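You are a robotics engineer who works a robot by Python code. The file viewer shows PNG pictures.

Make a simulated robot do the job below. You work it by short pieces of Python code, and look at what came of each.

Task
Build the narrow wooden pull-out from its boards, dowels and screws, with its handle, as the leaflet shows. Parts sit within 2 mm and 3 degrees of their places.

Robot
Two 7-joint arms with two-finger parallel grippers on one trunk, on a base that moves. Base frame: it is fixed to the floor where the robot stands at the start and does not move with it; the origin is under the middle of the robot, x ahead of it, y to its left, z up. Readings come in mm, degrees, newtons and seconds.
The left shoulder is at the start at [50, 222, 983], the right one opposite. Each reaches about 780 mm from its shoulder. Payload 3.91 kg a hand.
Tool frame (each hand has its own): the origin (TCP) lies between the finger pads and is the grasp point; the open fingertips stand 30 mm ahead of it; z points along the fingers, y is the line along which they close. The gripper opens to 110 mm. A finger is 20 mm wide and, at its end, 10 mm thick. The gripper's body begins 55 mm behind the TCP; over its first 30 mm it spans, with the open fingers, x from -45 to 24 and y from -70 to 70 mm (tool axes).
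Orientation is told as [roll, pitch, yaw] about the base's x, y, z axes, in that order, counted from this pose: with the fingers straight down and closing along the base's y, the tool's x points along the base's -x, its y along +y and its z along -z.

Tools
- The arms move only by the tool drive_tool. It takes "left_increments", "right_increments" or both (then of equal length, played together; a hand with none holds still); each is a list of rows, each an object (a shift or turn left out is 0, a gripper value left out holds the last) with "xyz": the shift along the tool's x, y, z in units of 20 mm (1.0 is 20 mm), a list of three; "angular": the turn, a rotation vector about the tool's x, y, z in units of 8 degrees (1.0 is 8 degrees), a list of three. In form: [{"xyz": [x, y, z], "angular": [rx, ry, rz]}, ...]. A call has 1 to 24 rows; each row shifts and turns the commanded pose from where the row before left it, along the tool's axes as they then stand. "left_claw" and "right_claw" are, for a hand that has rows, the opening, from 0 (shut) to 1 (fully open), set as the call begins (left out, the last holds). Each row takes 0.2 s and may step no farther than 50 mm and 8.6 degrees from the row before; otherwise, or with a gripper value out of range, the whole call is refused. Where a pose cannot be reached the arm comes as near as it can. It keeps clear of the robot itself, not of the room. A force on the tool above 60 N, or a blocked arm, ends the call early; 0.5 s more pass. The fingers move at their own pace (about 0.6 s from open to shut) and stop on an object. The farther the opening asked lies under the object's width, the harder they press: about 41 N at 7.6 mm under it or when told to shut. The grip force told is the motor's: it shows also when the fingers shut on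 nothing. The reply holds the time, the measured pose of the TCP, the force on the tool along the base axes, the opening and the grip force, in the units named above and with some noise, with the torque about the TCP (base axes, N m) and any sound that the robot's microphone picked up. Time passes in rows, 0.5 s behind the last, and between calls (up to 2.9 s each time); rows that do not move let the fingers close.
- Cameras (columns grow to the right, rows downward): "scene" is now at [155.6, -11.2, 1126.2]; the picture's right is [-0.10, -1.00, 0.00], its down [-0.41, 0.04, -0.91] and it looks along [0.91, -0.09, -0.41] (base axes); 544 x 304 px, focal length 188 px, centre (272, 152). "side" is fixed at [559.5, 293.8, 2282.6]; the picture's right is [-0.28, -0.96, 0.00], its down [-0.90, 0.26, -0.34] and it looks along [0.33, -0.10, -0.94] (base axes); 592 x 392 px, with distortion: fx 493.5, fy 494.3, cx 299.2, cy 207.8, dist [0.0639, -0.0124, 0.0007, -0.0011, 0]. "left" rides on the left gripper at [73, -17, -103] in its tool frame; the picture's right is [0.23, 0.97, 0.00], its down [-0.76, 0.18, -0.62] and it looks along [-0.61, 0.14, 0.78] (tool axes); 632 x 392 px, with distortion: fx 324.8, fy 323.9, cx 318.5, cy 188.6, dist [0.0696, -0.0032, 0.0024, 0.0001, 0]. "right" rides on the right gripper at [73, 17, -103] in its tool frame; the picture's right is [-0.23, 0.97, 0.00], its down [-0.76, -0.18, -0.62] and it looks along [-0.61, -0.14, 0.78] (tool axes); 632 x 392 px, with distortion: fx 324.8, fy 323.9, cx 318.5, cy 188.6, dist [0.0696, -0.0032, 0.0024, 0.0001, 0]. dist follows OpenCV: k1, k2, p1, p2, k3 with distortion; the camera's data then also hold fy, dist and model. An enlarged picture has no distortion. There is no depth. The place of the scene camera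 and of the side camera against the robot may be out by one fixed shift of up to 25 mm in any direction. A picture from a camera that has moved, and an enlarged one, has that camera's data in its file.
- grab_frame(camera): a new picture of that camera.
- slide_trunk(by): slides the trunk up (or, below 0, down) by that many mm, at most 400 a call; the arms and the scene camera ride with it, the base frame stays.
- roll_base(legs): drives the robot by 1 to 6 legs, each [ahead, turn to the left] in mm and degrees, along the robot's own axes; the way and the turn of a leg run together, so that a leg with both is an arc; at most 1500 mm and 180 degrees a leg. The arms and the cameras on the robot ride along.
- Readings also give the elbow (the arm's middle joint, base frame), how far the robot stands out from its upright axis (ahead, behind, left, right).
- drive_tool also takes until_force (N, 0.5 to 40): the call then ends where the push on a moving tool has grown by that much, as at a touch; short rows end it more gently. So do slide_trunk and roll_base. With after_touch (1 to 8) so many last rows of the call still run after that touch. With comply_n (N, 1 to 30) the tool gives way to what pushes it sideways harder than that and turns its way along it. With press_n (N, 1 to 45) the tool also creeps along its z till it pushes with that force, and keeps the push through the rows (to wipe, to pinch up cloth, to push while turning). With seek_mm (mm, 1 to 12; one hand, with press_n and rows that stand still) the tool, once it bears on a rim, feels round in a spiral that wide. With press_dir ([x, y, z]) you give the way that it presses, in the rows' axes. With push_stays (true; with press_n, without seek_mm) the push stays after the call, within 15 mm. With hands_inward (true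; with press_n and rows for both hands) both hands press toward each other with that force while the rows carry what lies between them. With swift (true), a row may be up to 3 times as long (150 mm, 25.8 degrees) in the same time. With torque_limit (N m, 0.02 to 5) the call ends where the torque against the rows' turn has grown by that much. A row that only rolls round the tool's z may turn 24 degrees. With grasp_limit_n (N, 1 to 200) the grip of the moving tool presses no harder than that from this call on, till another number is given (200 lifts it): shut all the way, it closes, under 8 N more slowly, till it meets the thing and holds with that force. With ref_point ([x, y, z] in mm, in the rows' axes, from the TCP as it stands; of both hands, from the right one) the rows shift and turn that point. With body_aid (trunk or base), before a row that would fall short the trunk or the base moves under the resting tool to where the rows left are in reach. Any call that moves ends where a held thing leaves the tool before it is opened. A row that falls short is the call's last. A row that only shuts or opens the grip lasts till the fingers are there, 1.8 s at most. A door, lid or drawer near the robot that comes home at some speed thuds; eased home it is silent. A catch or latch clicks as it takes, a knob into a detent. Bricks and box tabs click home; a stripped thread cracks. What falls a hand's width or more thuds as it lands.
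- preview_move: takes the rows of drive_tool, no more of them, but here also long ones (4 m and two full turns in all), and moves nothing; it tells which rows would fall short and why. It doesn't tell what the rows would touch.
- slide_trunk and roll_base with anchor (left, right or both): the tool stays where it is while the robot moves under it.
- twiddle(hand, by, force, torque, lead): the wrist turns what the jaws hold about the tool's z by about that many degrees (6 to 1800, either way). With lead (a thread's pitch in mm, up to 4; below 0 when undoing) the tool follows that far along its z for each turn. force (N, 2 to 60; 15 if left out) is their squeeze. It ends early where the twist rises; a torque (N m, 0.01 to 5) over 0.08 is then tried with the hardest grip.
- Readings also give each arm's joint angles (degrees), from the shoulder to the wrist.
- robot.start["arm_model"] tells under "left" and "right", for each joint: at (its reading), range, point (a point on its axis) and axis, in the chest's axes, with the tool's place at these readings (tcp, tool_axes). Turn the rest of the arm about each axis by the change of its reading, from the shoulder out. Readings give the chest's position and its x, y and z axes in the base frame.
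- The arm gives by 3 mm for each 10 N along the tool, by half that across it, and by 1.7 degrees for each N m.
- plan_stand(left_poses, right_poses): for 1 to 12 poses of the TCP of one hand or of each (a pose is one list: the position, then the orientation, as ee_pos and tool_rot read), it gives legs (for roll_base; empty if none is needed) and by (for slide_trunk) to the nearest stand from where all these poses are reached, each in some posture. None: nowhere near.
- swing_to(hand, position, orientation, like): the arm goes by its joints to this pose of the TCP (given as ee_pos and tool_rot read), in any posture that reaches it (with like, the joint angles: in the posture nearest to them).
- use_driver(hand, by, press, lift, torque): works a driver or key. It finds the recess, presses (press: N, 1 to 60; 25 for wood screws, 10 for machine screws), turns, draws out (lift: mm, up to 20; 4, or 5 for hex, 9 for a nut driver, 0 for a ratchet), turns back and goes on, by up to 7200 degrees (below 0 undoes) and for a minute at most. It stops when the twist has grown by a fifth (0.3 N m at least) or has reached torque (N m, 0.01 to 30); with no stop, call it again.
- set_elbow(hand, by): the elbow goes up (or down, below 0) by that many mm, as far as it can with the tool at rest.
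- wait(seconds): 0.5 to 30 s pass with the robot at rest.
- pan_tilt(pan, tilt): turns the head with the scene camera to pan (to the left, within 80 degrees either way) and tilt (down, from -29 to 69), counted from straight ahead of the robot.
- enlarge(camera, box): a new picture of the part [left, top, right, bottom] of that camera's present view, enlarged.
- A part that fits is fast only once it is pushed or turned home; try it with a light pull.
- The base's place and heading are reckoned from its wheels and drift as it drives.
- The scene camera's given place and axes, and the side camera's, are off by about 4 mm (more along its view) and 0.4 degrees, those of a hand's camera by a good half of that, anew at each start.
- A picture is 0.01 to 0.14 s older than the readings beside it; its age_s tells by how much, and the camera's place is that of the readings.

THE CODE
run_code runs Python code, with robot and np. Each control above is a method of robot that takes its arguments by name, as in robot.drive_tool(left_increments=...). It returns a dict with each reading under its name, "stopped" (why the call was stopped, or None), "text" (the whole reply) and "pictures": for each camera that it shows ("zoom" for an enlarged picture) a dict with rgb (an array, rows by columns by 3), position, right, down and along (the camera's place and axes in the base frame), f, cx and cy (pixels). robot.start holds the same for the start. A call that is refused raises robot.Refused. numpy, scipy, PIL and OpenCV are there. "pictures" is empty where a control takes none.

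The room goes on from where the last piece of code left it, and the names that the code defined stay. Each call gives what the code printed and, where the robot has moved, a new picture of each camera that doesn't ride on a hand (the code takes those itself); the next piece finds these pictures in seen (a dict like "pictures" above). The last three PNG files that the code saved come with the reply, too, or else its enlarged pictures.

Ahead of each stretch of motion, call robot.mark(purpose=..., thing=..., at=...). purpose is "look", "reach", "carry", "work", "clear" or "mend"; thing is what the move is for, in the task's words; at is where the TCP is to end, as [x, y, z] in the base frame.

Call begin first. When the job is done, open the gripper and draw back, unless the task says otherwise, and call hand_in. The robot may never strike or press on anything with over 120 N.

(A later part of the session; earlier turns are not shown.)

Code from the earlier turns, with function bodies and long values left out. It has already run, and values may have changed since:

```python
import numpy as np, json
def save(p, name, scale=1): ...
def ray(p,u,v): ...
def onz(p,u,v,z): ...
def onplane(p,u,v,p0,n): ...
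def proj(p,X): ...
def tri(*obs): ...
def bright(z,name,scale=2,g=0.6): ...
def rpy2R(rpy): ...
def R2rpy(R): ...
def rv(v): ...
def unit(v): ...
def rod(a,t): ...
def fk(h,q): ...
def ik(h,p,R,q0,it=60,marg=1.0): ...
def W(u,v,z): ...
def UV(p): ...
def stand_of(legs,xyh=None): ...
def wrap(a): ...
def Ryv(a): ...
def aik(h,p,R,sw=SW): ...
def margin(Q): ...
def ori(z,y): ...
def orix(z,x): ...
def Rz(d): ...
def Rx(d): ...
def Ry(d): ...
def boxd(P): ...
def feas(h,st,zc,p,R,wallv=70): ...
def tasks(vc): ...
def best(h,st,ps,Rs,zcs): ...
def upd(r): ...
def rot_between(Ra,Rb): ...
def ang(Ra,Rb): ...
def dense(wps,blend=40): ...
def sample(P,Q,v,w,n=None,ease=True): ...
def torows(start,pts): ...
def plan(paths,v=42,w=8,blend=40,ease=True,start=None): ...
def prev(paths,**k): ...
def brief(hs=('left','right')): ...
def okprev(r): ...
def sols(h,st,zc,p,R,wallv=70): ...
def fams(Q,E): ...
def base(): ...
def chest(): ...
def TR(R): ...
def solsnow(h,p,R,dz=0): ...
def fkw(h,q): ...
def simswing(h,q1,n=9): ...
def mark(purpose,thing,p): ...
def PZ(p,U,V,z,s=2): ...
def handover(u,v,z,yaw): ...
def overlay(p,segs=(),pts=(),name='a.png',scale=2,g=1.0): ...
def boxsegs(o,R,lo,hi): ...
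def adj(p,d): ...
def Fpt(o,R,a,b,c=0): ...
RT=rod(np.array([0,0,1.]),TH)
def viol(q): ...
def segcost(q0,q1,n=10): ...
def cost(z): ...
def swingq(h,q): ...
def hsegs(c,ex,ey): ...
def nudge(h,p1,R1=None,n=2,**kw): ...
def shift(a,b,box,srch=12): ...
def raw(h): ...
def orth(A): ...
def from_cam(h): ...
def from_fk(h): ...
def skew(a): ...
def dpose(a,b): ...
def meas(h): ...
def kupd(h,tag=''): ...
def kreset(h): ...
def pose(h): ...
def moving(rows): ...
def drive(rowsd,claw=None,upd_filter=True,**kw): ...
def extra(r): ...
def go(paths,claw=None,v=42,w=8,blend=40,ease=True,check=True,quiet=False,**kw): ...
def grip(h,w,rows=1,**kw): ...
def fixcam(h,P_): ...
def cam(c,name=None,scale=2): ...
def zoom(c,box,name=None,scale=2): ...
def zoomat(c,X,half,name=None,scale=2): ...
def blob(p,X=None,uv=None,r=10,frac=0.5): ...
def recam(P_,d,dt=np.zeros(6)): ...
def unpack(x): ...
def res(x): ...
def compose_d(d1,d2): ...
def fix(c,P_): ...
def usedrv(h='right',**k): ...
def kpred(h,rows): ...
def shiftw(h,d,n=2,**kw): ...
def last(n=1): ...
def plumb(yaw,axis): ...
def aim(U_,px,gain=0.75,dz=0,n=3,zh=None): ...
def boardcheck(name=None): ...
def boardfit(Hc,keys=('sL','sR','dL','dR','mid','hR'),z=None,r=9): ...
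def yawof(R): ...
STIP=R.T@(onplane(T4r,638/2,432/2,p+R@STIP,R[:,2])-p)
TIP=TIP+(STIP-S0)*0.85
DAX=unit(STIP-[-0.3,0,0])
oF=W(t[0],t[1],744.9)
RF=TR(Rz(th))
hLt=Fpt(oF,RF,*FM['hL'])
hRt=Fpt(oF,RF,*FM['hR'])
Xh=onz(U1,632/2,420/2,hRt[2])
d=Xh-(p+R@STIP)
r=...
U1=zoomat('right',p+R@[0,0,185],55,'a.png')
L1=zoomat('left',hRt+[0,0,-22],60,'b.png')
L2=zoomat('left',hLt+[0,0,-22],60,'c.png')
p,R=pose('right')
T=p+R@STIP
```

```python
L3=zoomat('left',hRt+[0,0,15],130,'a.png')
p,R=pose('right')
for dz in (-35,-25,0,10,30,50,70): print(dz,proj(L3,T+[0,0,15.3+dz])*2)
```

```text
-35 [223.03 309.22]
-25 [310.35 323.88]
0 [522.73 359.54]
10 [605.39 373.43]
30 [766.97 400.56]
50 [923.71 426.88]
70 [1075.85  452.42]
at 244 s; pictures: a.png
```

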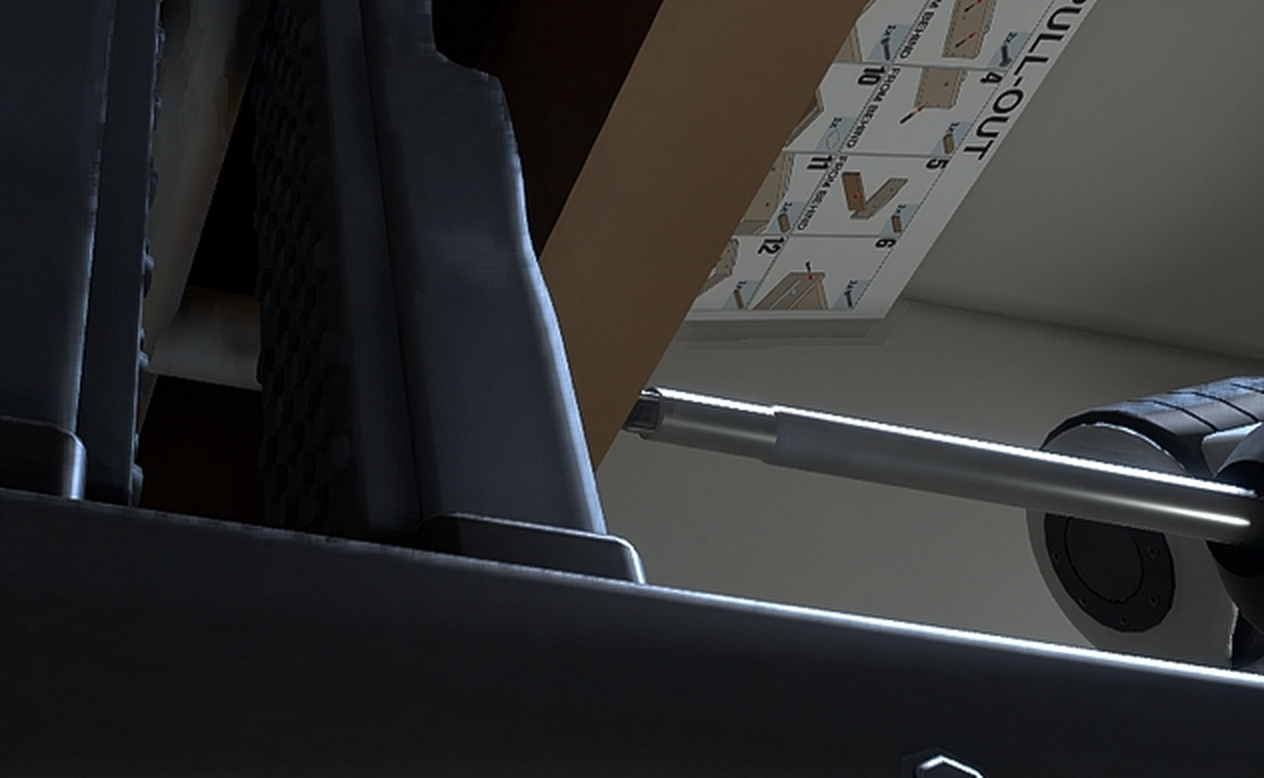

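```python
p,R=pose('right'); mark('work','second handle screw',p+[0,0,-7])
r=usedrv(by=7200,press=14,lift=6); print(r['text'][:900])
p,R=pose('right'); print('bit tip h',(p+R@TIP)[2]-hRt[2])
U1=zoomat('right',p+R@[0,0,185],55,'a.png'); Hc=zoomat('scene',W(-12,550,745),45,'b.png'); brief()
```

```text
>> turned: 0.0
  >> stopped: the bit climbs out: the screw is home, or wants a harder push
stopped: the bit climbs out: the screw is home, or wants a harder push t 269.6
right: uvz [-11.39 506.24 920.74] z_ax [-0.02 -0.01 -1.  ] x_ax [-0.63 -0.78  0.02] F [ 1.17  0.41 -3.8 ] T [ 0.06 -0.09 -0.04] w 41.7 g 40.7
    q [62.4, 45.7, -76.5, 131.5, 72.5, -97.2, 87.4] elbow [ 194.58  304.36 1078.5 ]
t: 269.6
left_ee_pos: [598.9, 67.6, 700.9]
left_tool_rot: [90.0, -0.1, -94.2]
left_ft_force: [0.3, -1.5, 2.7]
left_ft_torque: [-0.11, -0.06, 0.01]
left_grip_width: 10.9
left_grasp_force: 41.3
left_joint angles: [26.0, 10.0, -104.2, 58.1, -111.0, -49.8, 64.3]
left_elbow: [234.4, 172.7, 909.5]
right_ee_pos: [619.1, 22.2, 920.8]
right_tool_rot: [0.2, 1.3, 45.4]
right_ft_force: [1.2, 0.3, -3.8]
right_ft_torque: [0.05, -0.1, -0.04]
right_grip_width: 41.7
right_grasp_force: 40.7
right_joint angles: [62.4, 45.7, -76.5, 131.5, 72.5, -97.2, 87.4]
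right_elbow: [804.9, -198.9, 1078.5]
trunk travel left (down, up): [-421.0, 62.0]
robot x, y, heading: [319.3, -120.7, 50.5]
stands out: [350.0, 293.0, 325.0, 486.0]
chest position: [319.7, -123.2, 1178.3]
chest axes: [[0.6368, 0.771, 0.0], [-0.771, 0.6368, 0.0001], [0.0001, -0.0001, 1.0]]
head pan, tilt: [-35.0, 40.1]
turned: 0.0
stopped: the bit climbs
bit tip h 3.461226048430035
left: uvz [-35.08 550.47 699.42] z_ax [ 1.    0.02 -0.  ] x_ax [-0.02  1.    0.  ] F [ 0.44 -1.47  2.7 ] T [-0.1  -0.07  0.01] w 10.9 g 41.3
    q [26.0, 10.0, -104.2, 58.1, -111.0, -49.8, 64.3] elbow [-408.36  620.62  909.5 ]
right: uvz [-11.39 506.24 920.74] z_ax [-0.02 -0.01 -1.  ] x_ax [-0.63 -0.78  0.02] F [ 1.17  0.41 -3.8 ] T [ 0.06 -0.09 -0.04] w 41.7 g 40.7
    q [62.4, 45.7, -76.5, 131.5, 72.5, -97.2, 87.4] elbow [ 194.58  304.36 1078.5 ]
at 270 s; pictures: scene, side, a.png, b.png
```

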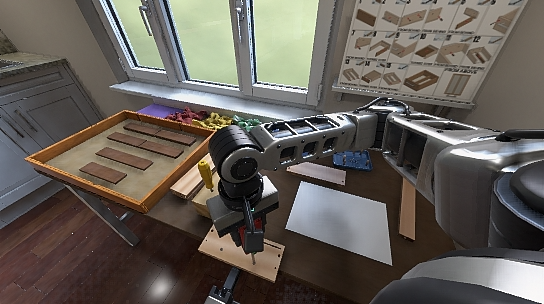

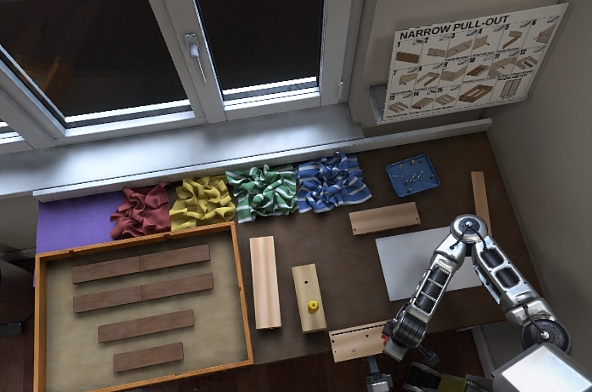

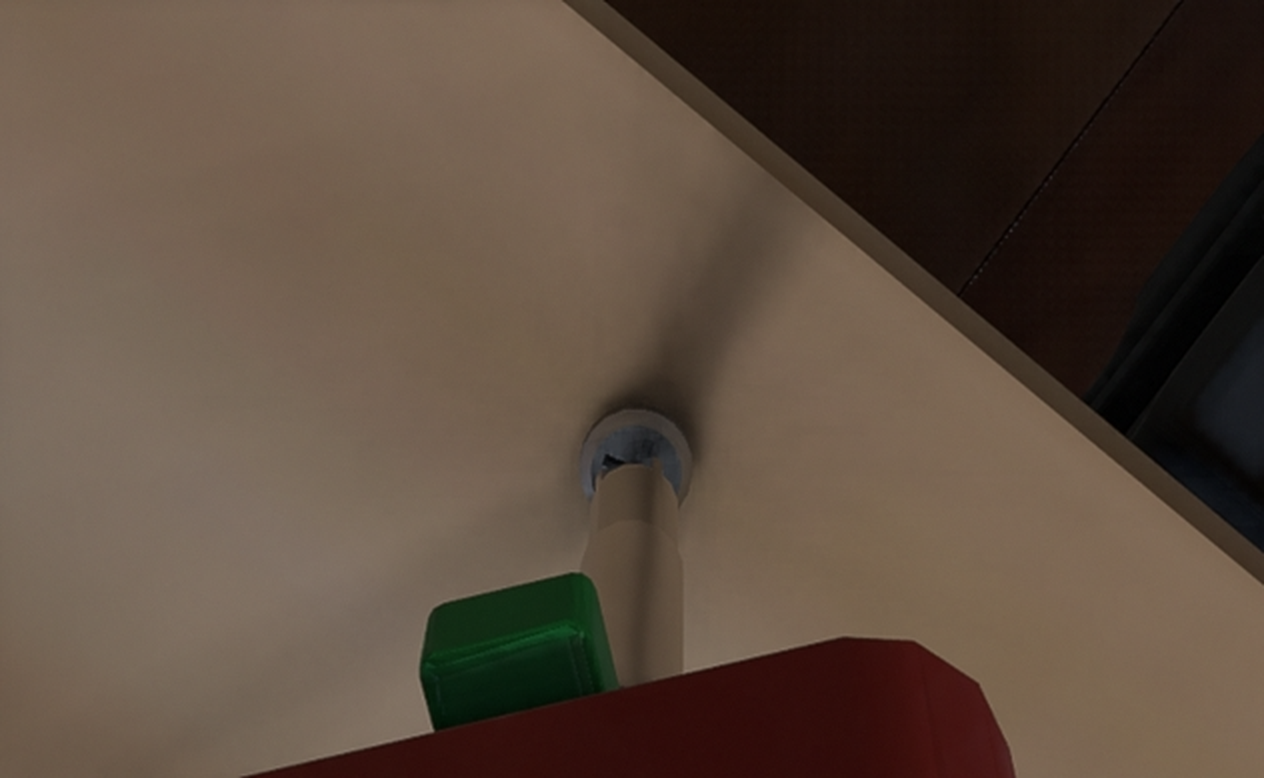

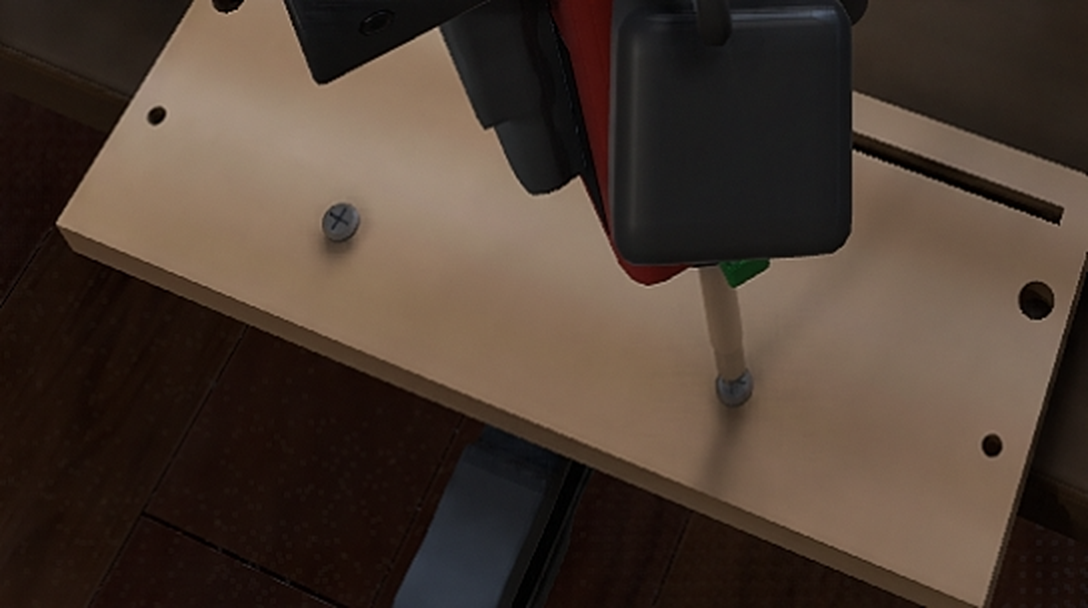

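```python
Hc=zoomat('scene',W(-15,553,735),75)
ZR=zoomat('scene',hRt,12,'a.png'); ZL=zoomat('scene',hLt,12,'b.png')
L3=zoomat('left',hRt+[0,0,8],40,'c.png')
```

```text
at 270 s; pictures: a.png, b.png, c.png
```

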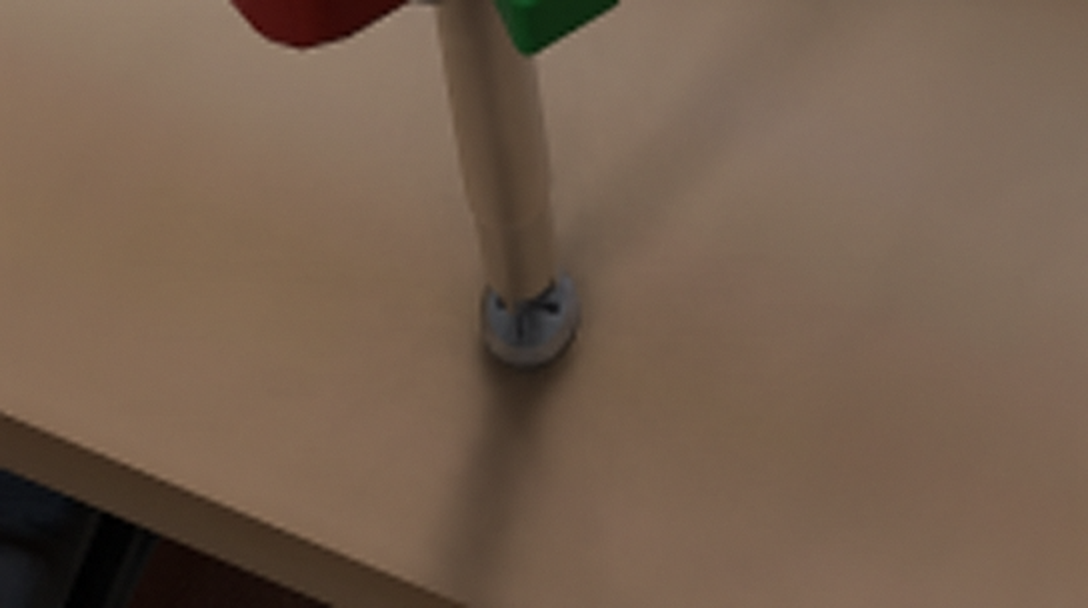

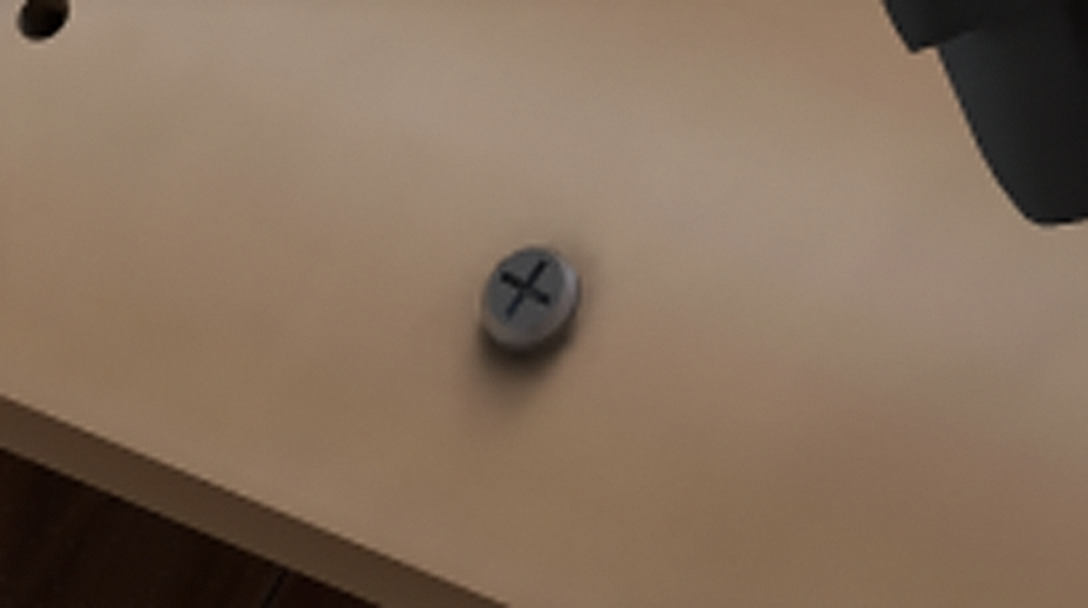

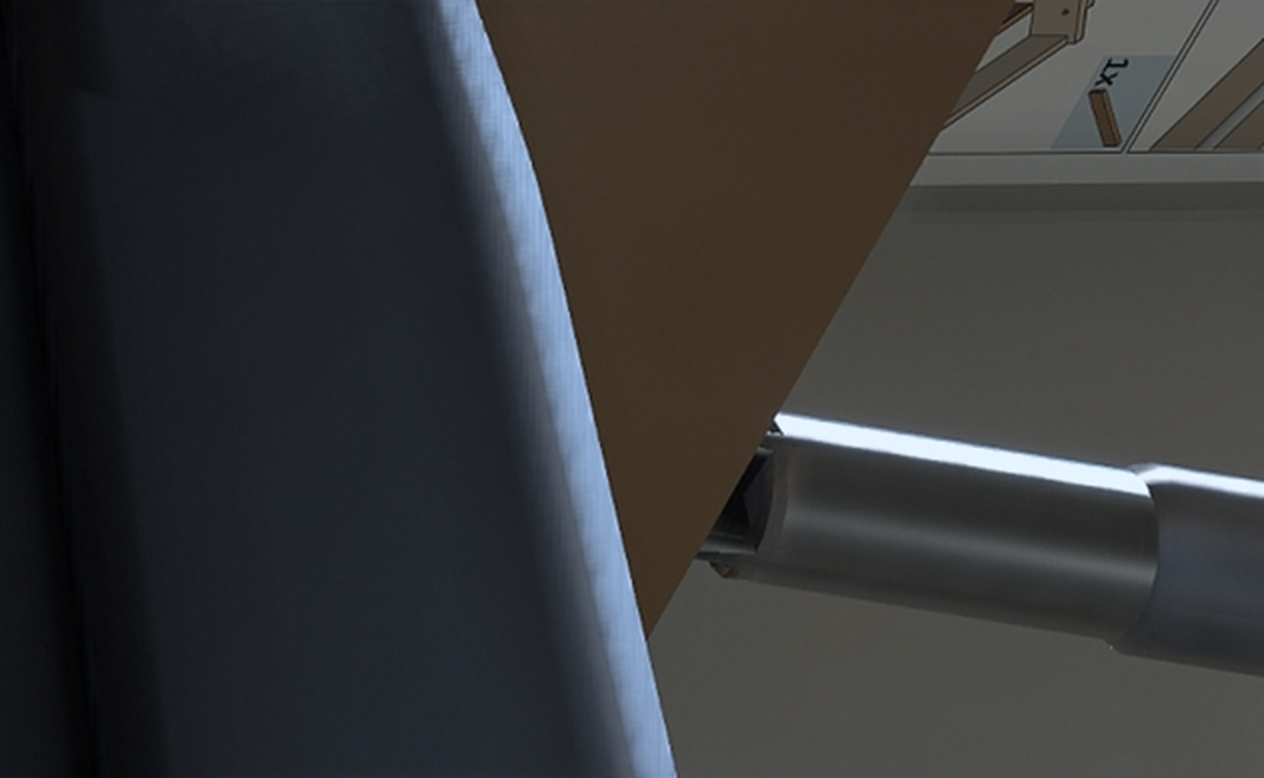

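```python
t,th,e=boardfit(Hc,keys=('sL','sR','dL','dR')); print(t,th,e)
def setF(t,th,z=744.9):
    global oF,RF,hLt,hRt
    oF=W(t[0],t[1],z); RF_=RF.copy(); 
    return
print(RF, oF)
c,s=np.cos(np.radians(th)),np.sin(np.radians(th))
def bp(a,b,z=744.9): return W(t[0]+c*b-s*a,t[1]+s*b+c*a,z)
for nm,Z,a,px in (('L',ZL,48,(525,289)),('R',ZR,-48,(531,318))):
    for dz in (0,2,3,4,5,6): print(nm,dz,proj(Z,bp(a,20.9,744.9+dz))*2)
```

```text
[-33.47 550.85] 1.058961834699365 [0.2  0.1  0.12 0.12]
[[ 1.    0.08  0.  ]
 [-0.08  1.    0.  ]
 [ 0.    0.    1.  ]] [601.56  67.99 744.9 ]
L 0 [542.79 309.97]
L 2 [538.68 299.83]
L 3 [536.61 294.73]
L 4 [534.54 289.63]
L 5 [532.47 284.51]
L 6 [530.39 279.38]
R 0 [542.93 311.16]
R 2 [541.41 301.61]
R 3 [540.64 296.82]
R 4 [539.88 292.02]
R 5 [539.11 287.2 ]
R 6 [538.34 282.37]
at 270 s; pictures: none, as the robot has not moved
```

```python
print(DAX)
oF=W(t[0],t[1],744.9); RF=TR(Rz(th)); hLt=Fpt(oF,RF,48,20.9); hRt=Fpt(oF,RF,-48,20.9); print(UV(hLt),UV(hRt))
p,R=pose('right'); Rp=plumb(50,DAX)
tgt=hLt+[0,0,11]-Rp@TIP
mark('reach','first handle screw',tgt)
go({'right':[(p+[0,0,16],R),(tgt+[0,0,10],Rp),(tgt,Rp)]},v=25,blend=8)
p,R=pose('right'); U1=zoomat('right',p+R@[0,0,178],55,'a.png'); T=p+R@TIP; print('tip h',T[2]-hLt[2],'target px',proj(U1,[T[0],T[1],hLt[2]+5])*2)
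Hc=zoomat('scene',W(-12,550,745),45,'b.png'); ZR=zoomat('scene',hRt,12,'c.png')
```

```text
[-0.01 -0.    1.  ]
[-13.46 599.23 744.9 ] [-11.69 503.25 744.9 ]
right: uvz [-13.38 598.82 927.72] z_ax [-0.02 -0.01 -1.  ] x_ax [-0.64 -0.77  0.02] F [-0.16  0.59 -2.7 ] T [ 0.   -0.01  0.  ] w 41.7 g 40.9
    q [67.0, 31.2, -75.7, 111.4, 73.5, -98.6, 82.1] elbow [ 166.67  375.35 1078.2 ]
tip h 10.437434540000481 target px [632.41 441.42]
at 271 s; pictures: scene, side, a.png, b.png, c.png
```

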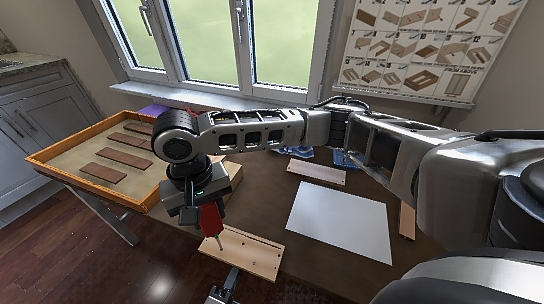

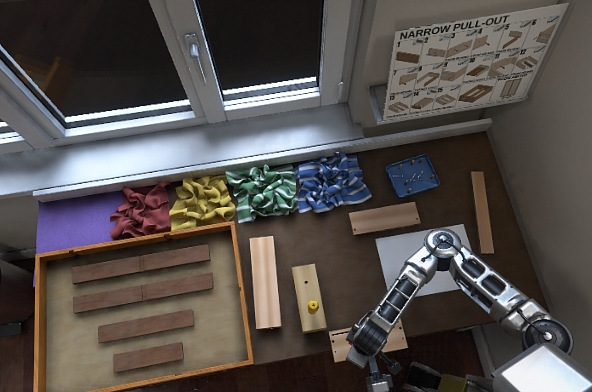

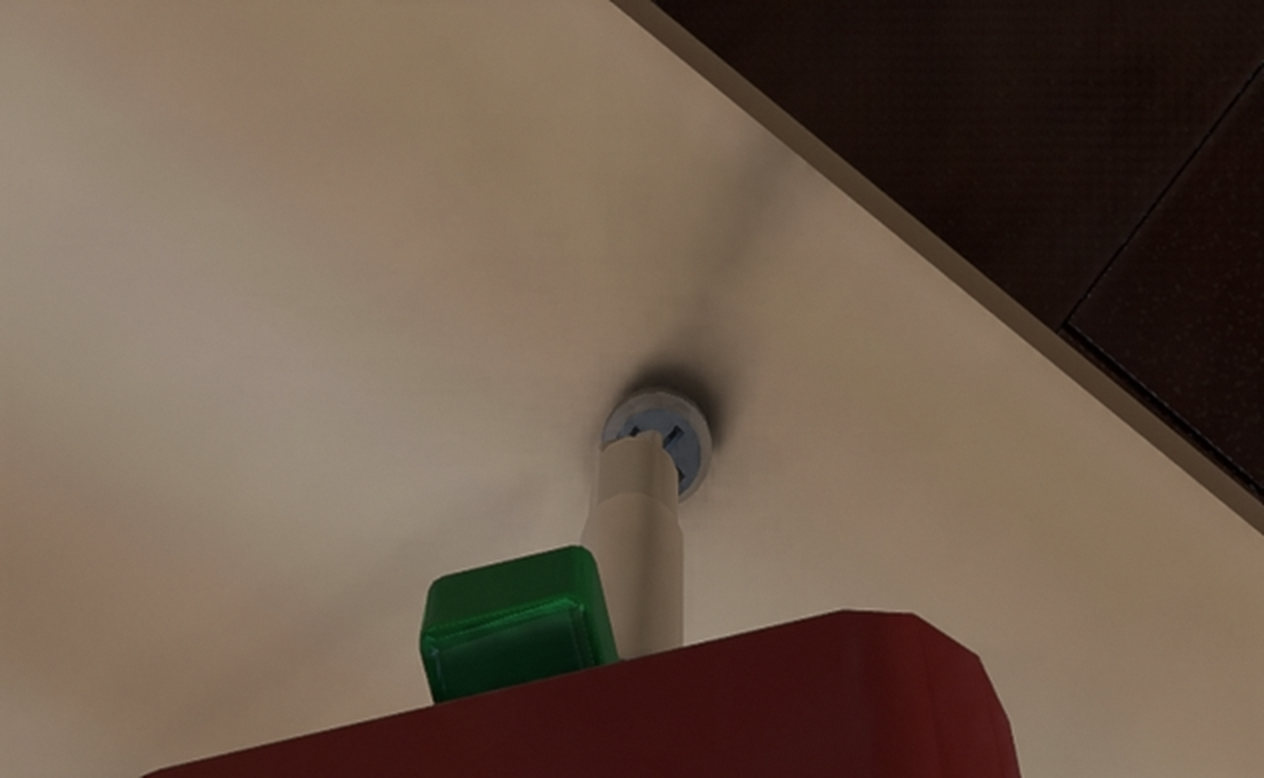

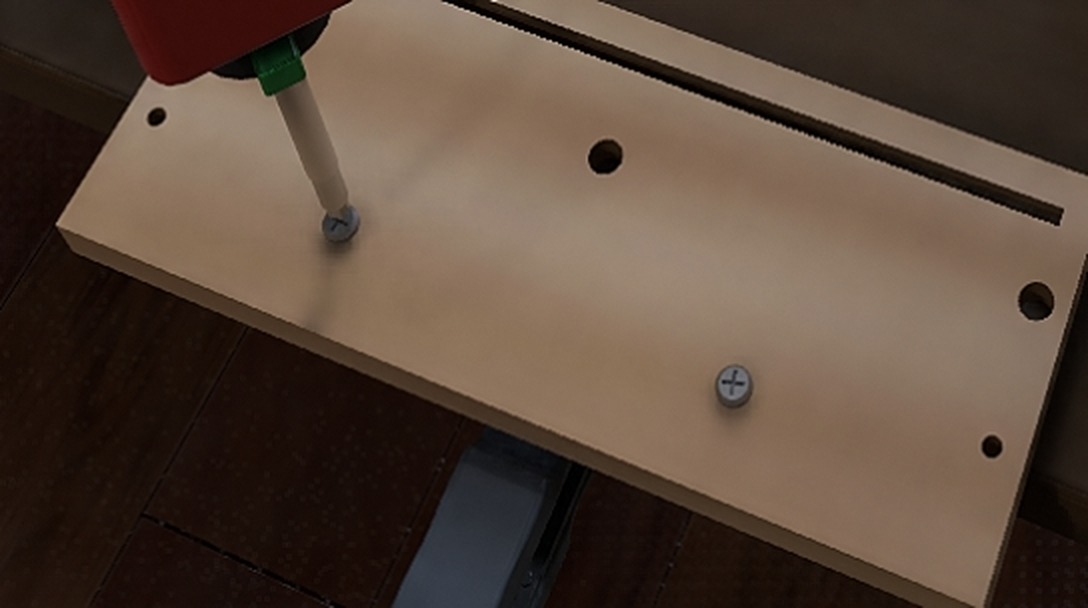

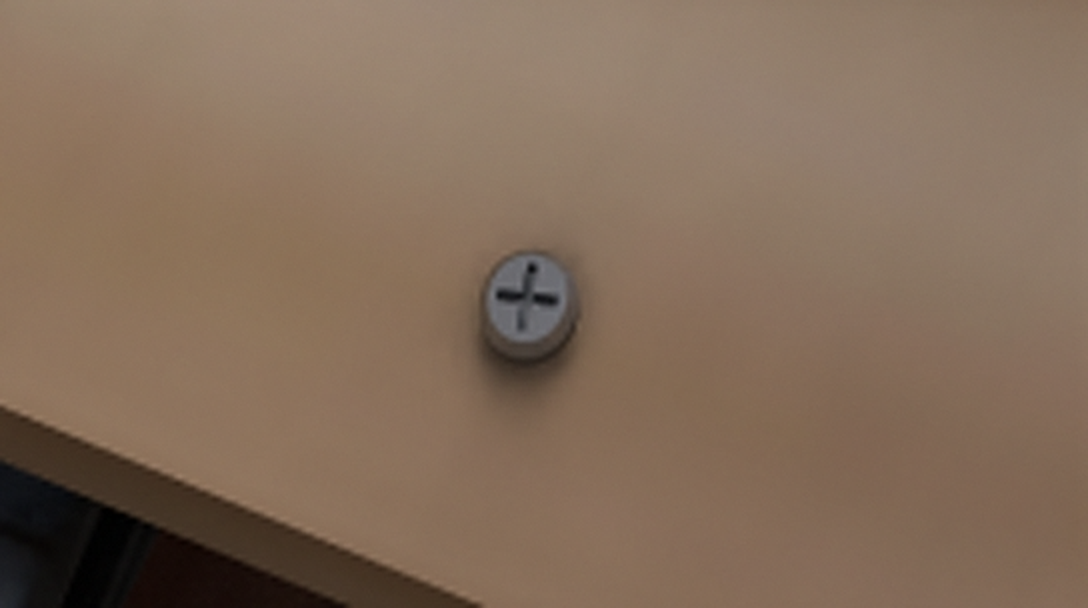

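```python
for nm,h in (('L',hLt),('R',hRt)):
    for dz in (0,3,5): print(nm,dz,proj(Hc,h+[0,0,dz])*2)
def aimb(U_,px,zh,gain=0.8,dz=0,n=3):
    p,R=pose('right'); Xh=onz(U_,px[0]/2,px[1]/2,zh); d=Xh-(p+R@TIP); print('head',UV(Xh),'offset',RT.T@d); d[2]=0
    shiftw('right',d*gain+[0,0,dz],n)
    p,R=pose('right'); U=zoomat('right',p+R@[0,0,178],55,'a.png'); T=p+R@TIP; print('tip h',T[2]-zh,'target px',proj(U,[T[0],T[1],zh])*2); return U
U1=aimb(U1,(657,447),hLt[2]+4,dz=-1)
```

```text
L 0 [345.69 227.74]
L 3 [343.36 221.98]
L 5 [341.79 218.12]
R 0 [739.73 385.28]
R 3 [738.87 379.87]
R 5 [738.29 376.23]
head [-13.97 600.7  748.9 ] offset [-0.55  1.77 -6.44]
tip h 5.528281824346891 target px [632.37 441.07]
at 272 s; pictures: scene, side, a.png
```

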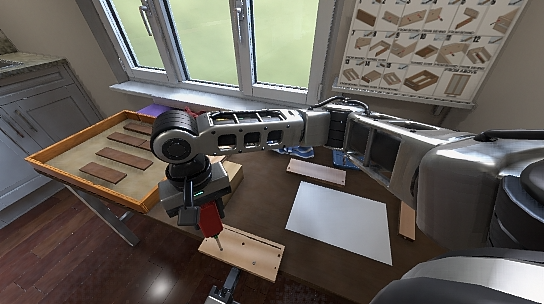

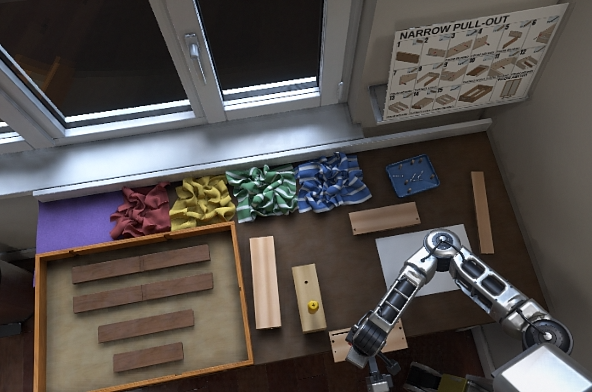

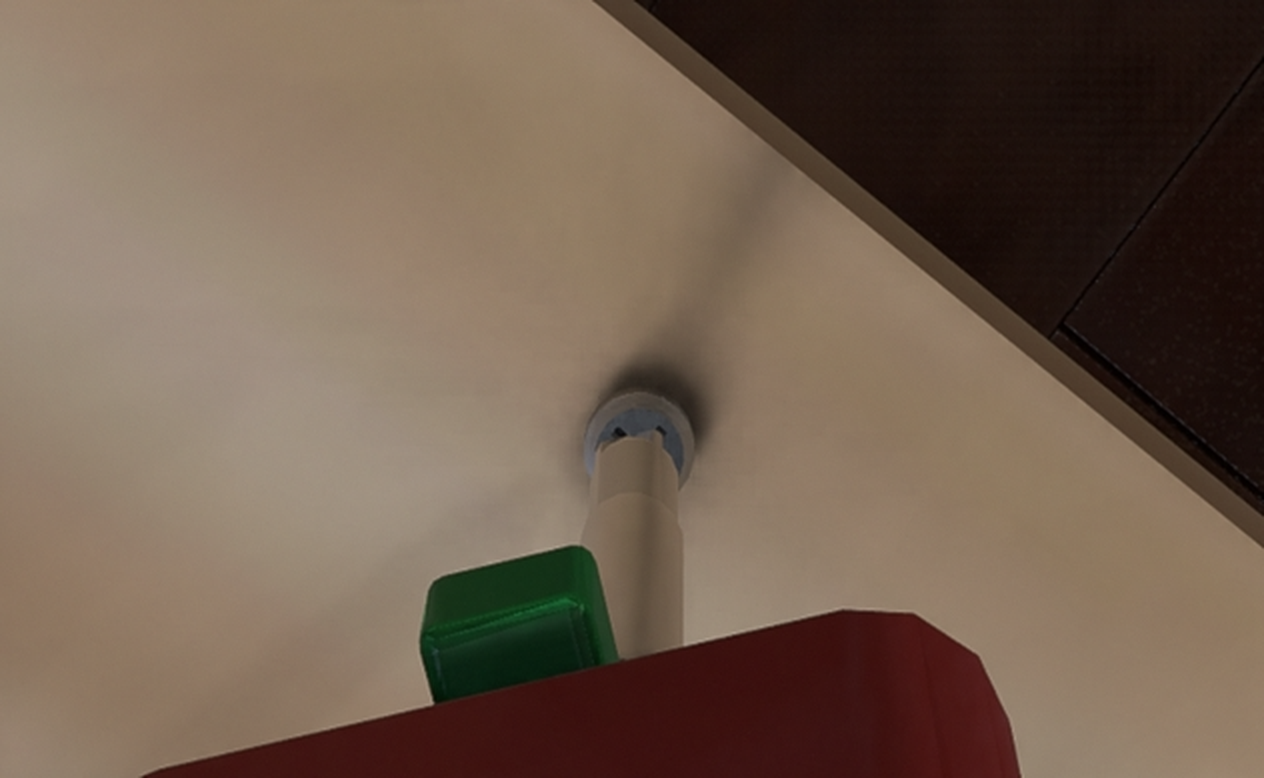

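```python
p,R=pose('right'); mark('work','first handle screw',p+[0,0,-8])
r=usedrv(by=7200,press=18,lift=6); print(r['text'][-300:])
p,R=pose('right'); print('bit tip h',(p+R@TIP)[2]-hLt[2])
U1=zoomat('right',p+R@[0,0,178],55,'a.png'); Hc=zoomat('scene',W(-12,550,745),45,'b.png'); L2=zoomat('left',hLt+[0,0,-22],60,'c.png'); brief()
```

```text
>> turned: 0.0
  >> stopped: the driver has come to a stand: the screw is home, or wants a harder push
stopped: the driver has come to a stand: the screw is home, or wants a harder push t 296.2
right: uvz [-11.88 603.85 920.41] z_ax [-0.02 -0.02 -1.  ] x_ax [-0.62 -0.78  0.03] F [ 0.21 -0.08 -3.1 ] T [ 0.03 -0.01  0.02] w 41.7 g 41.2
    q [66.3, 30.3, -75.8, 109.2, 73.0, -98.4, 79.4] elbow [ 164.6   376.06 1075.8 ]
.7, 50.5]
stands out: [432.0, 293.0, 326.0, 418.0]
chest position: [319.6, -123.1, 1178.3]
chest axes: [[0.6368, 0.771, -0.0001], [-0.771, 0.6368, 0.0], [0.0001, 0.0001, 1.0]]
head pan, tilt: [-35.0, 40.1]
turned: 0.0
stopped: the driver has come to a stand: the screw is home, or wants a harder push
bit tip h 3.1413121895101312
left: uvz [-35.08 550.47 699.42] z_ax [ 1.    0.02 -0.  ] x_ax [-0.02  1.    0.  ] F [ 0.47 -0.76  2.3 ] T [-0.01 -0.02 -0.02] w 10.9 g 41.4
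    q [26.1, 10.0, -104.2, 58.1, -111.0, -49.8, 64.3] elbow [-407.7   625.31  913.  ]
right: uvz [-11.88 603.85 920.41] z_ax [-0.02 -0.02 -1.  ] x_ax [-0.62 -0.78  0.03] F [ 0.21 -0.08 -3.1 ] T [ 0.03 -0.01  0.02] w 41.7 g 41.2
    q [66.3, 30.3, -75.8, 109.2, 73.0, -98.4, 79.4] elbow [ 164.6   376.06 1075.8 ]
at 296 s; pictures: scene, side, a.png, b.png, c.png
```

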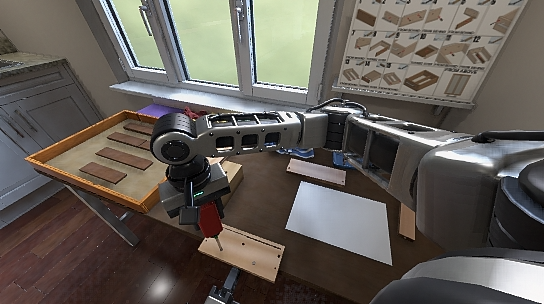

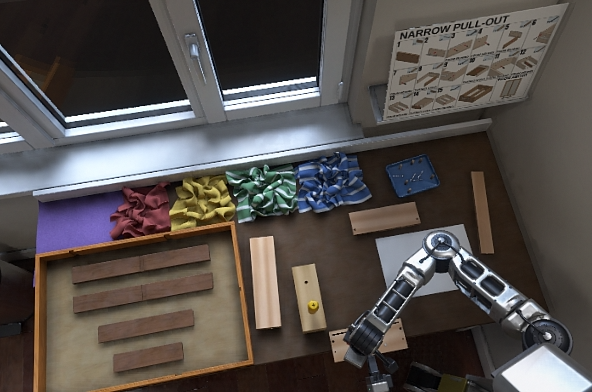

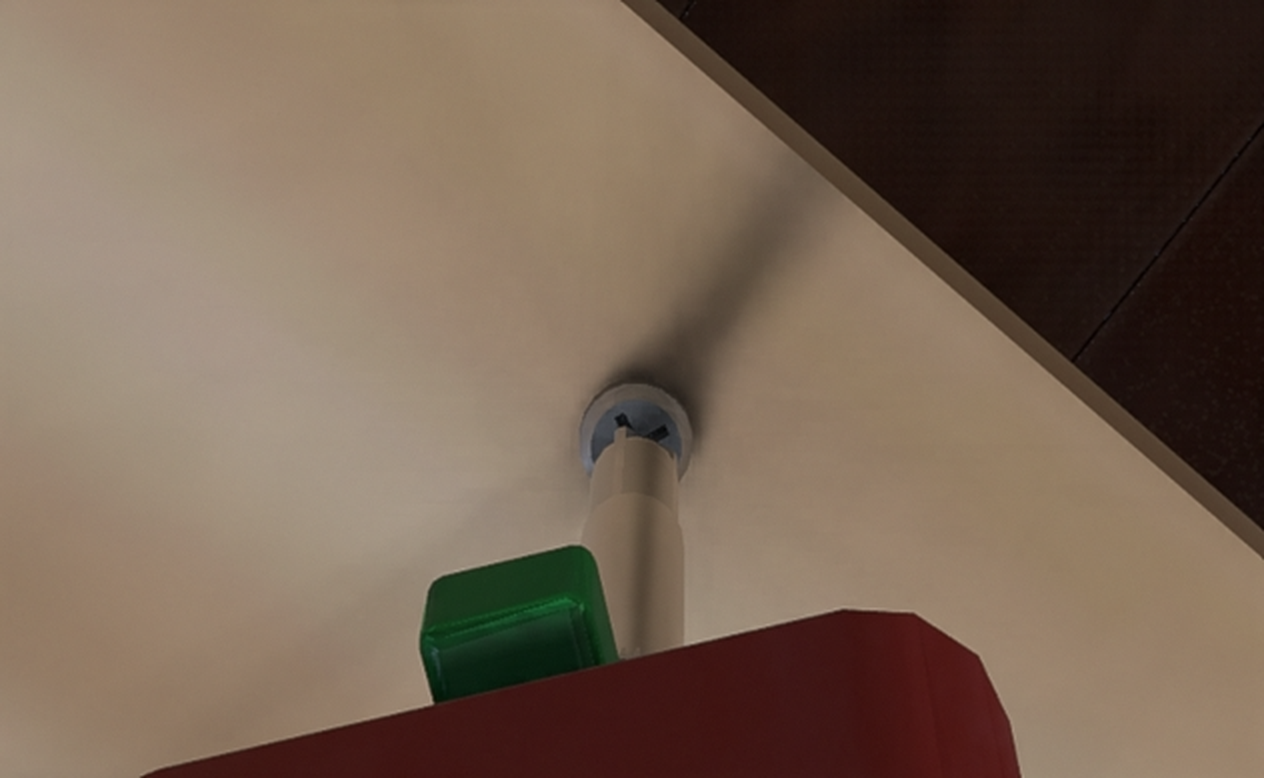

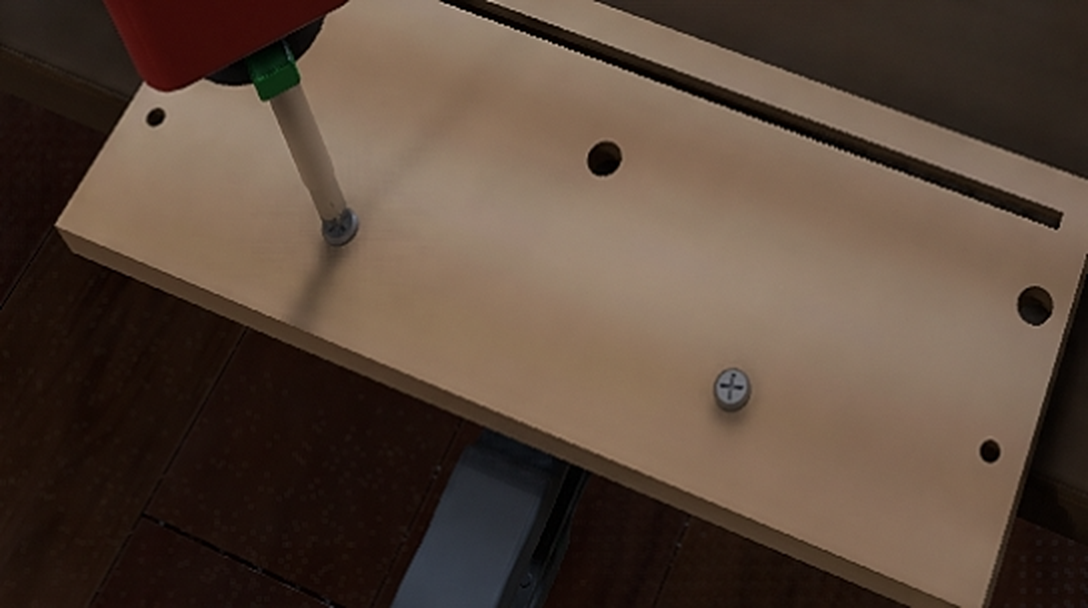

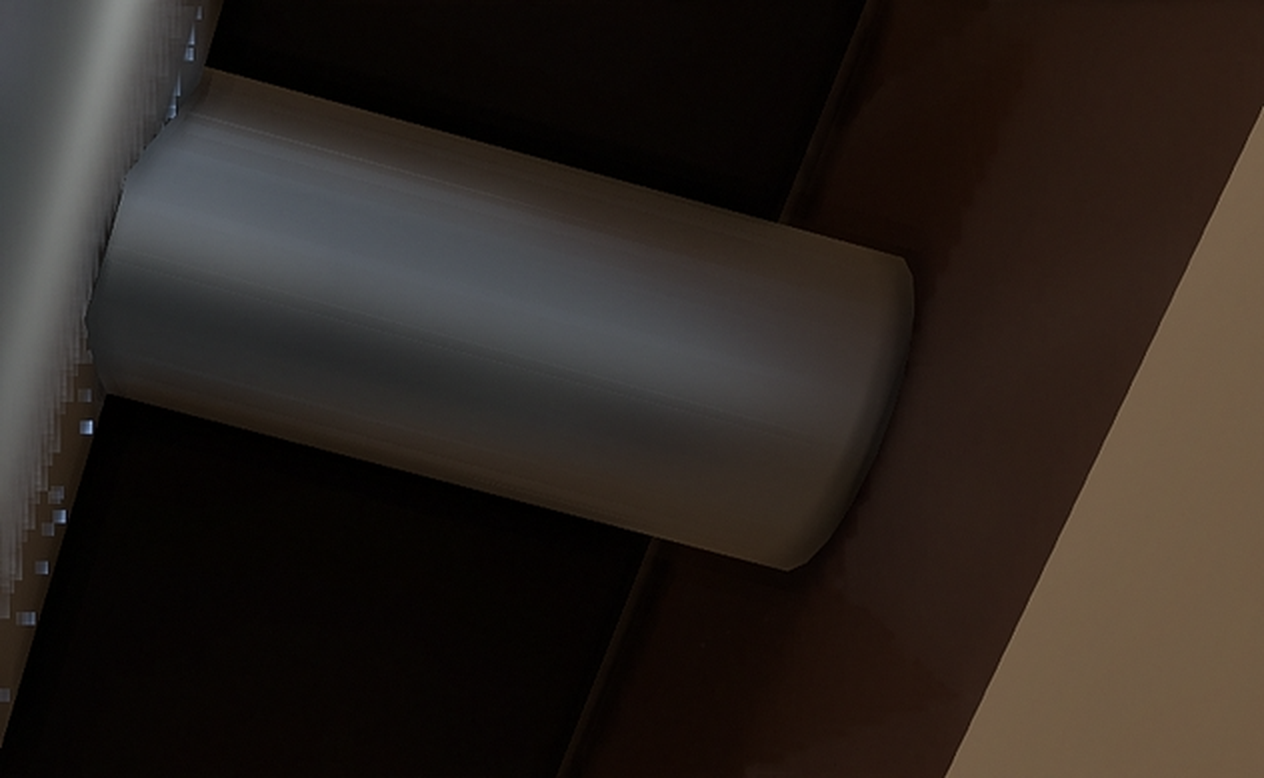

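```python
Hc=zoomat('scene',W(-15,553,735),75)
t,th,e=boardfit(Hc,keys=('sL','sR','dL','dR','mid')); print(t,th,e)
oF=W(t[0],t[1],744.9); RF=TR(Rz(th)); hLt=Fpt(oF,RF,48,20.9); hRt=Fpt(oF,RF,-48,20.9)
ZR=zoomat('scene',hRt,12,'a.png'); ZL=zoomat('scene',hLt,12,'b.png')
for nm,Z,h in (('L',ZL,hLt),('R',ZR,hRt)):
    for dz in (0,3): print(nm,dz,proj(Z,h+[0,0,dz])*2)
ZRr=zoomat('right',hRt,40,'c.png'); print(proj(ZRr,hRt)*2,proj(ZRr,hRt+[0,0,3])*2)
```

```text
[-34.04 551.05] 0.8425605998091311 [0.12 0.14 0.26 0.14 0.24]
L 0 [543.31 303.48]
L 3 [537.12 288.25]
R 0 [545.12 303.32]
R 3 [542.82 289.01]
[ 655.35 -699.16] [ 635.83 -696.97]
at 296 s; pictures: a.png, b.png, c.png
```

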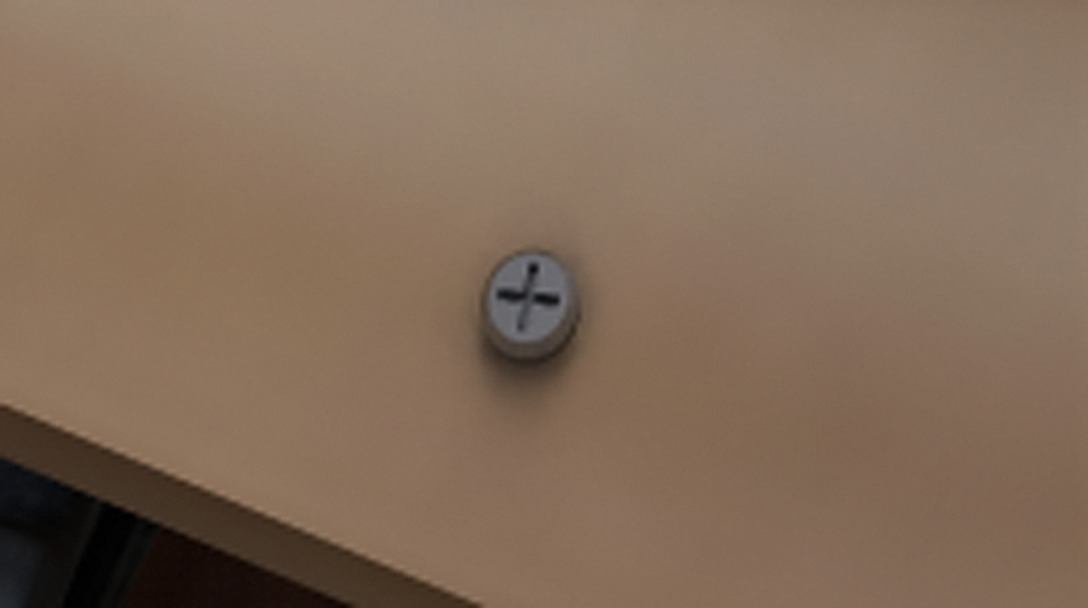

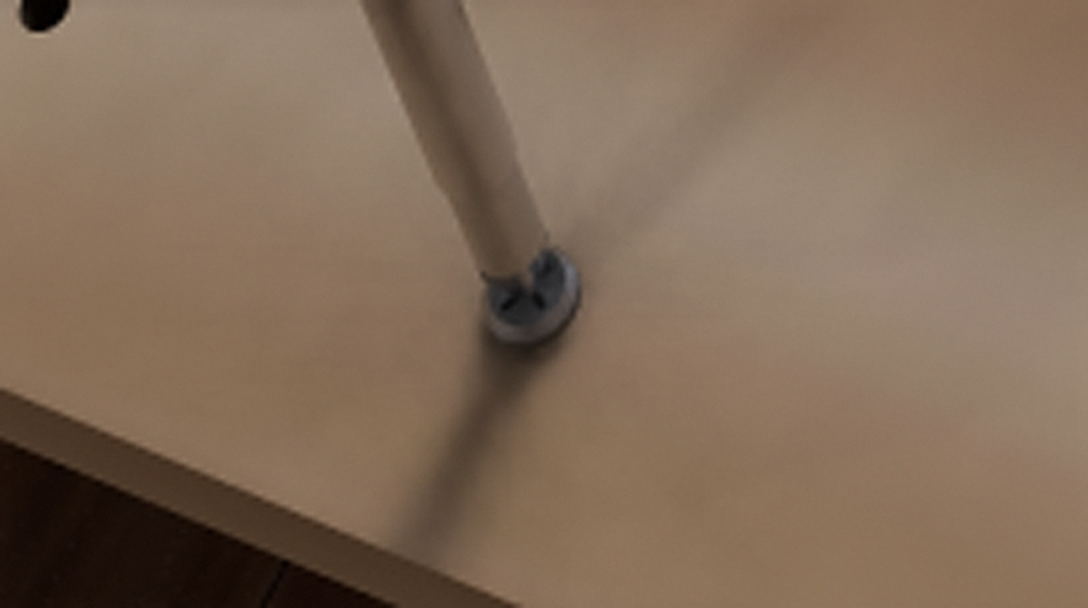

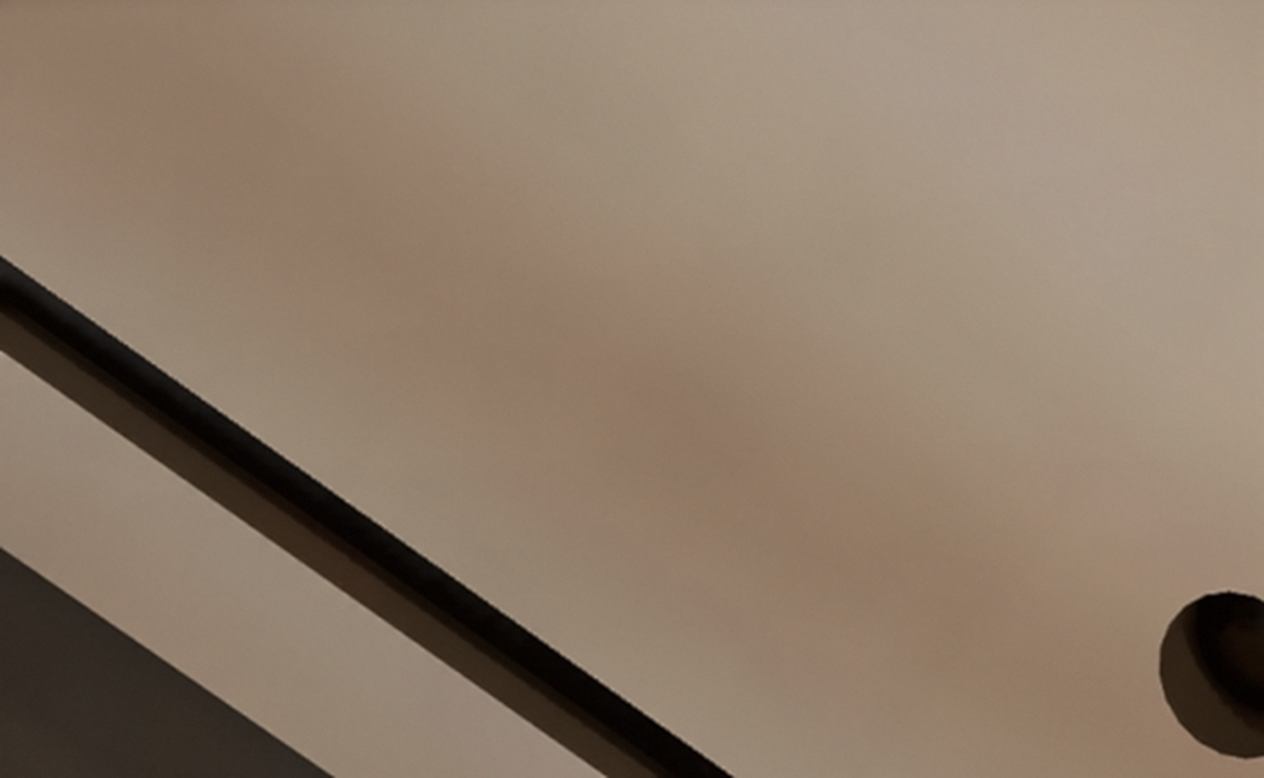

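```python
p,R=pose('right'); Rp=plumb(50,DAX)
hd=onz(ZR,528/2,297/2,748)+RT@np.array([0.3,0.6,0]); print(UV(hd))
tgt=hd+[0,0,6]-Rp@TIP
mark('reach','second handle screw',tgt)
go({'right':[(p+[0,0,15],R),(tgt+[0,0,10],Rp),(tgt,Rp)]},v=25,blend=8)
p,R=pose('right'); U1=zoomat('right',p+R@[0,0,178],55,'a.png'); T=p+R@TIP; print('tip h',T[2]-748,'target px',proj(U1,[T[0],T[1],748])*2)
```

```text
[-13.11 504.81 748.  ]
right: uvz [-13.63 504.21 926.05] z_ax [-0.02 -0.01 -1.  ] x_ax [-0.64 -0.77  0.02] F [-0.56 -0.45 -4.  ] T [-0.01 -0.    0.01] w 41.7 g 40.8
    q [61.3, 45.2, -74.3, 132.3, 72.8, -99.1, 88.7] elbow [ 189.49  303.98 1077.3 ]
tip h 5.6693955457353695 target px [632.65 440.57]
at 298 s; pictures: scene, side, a.png
```

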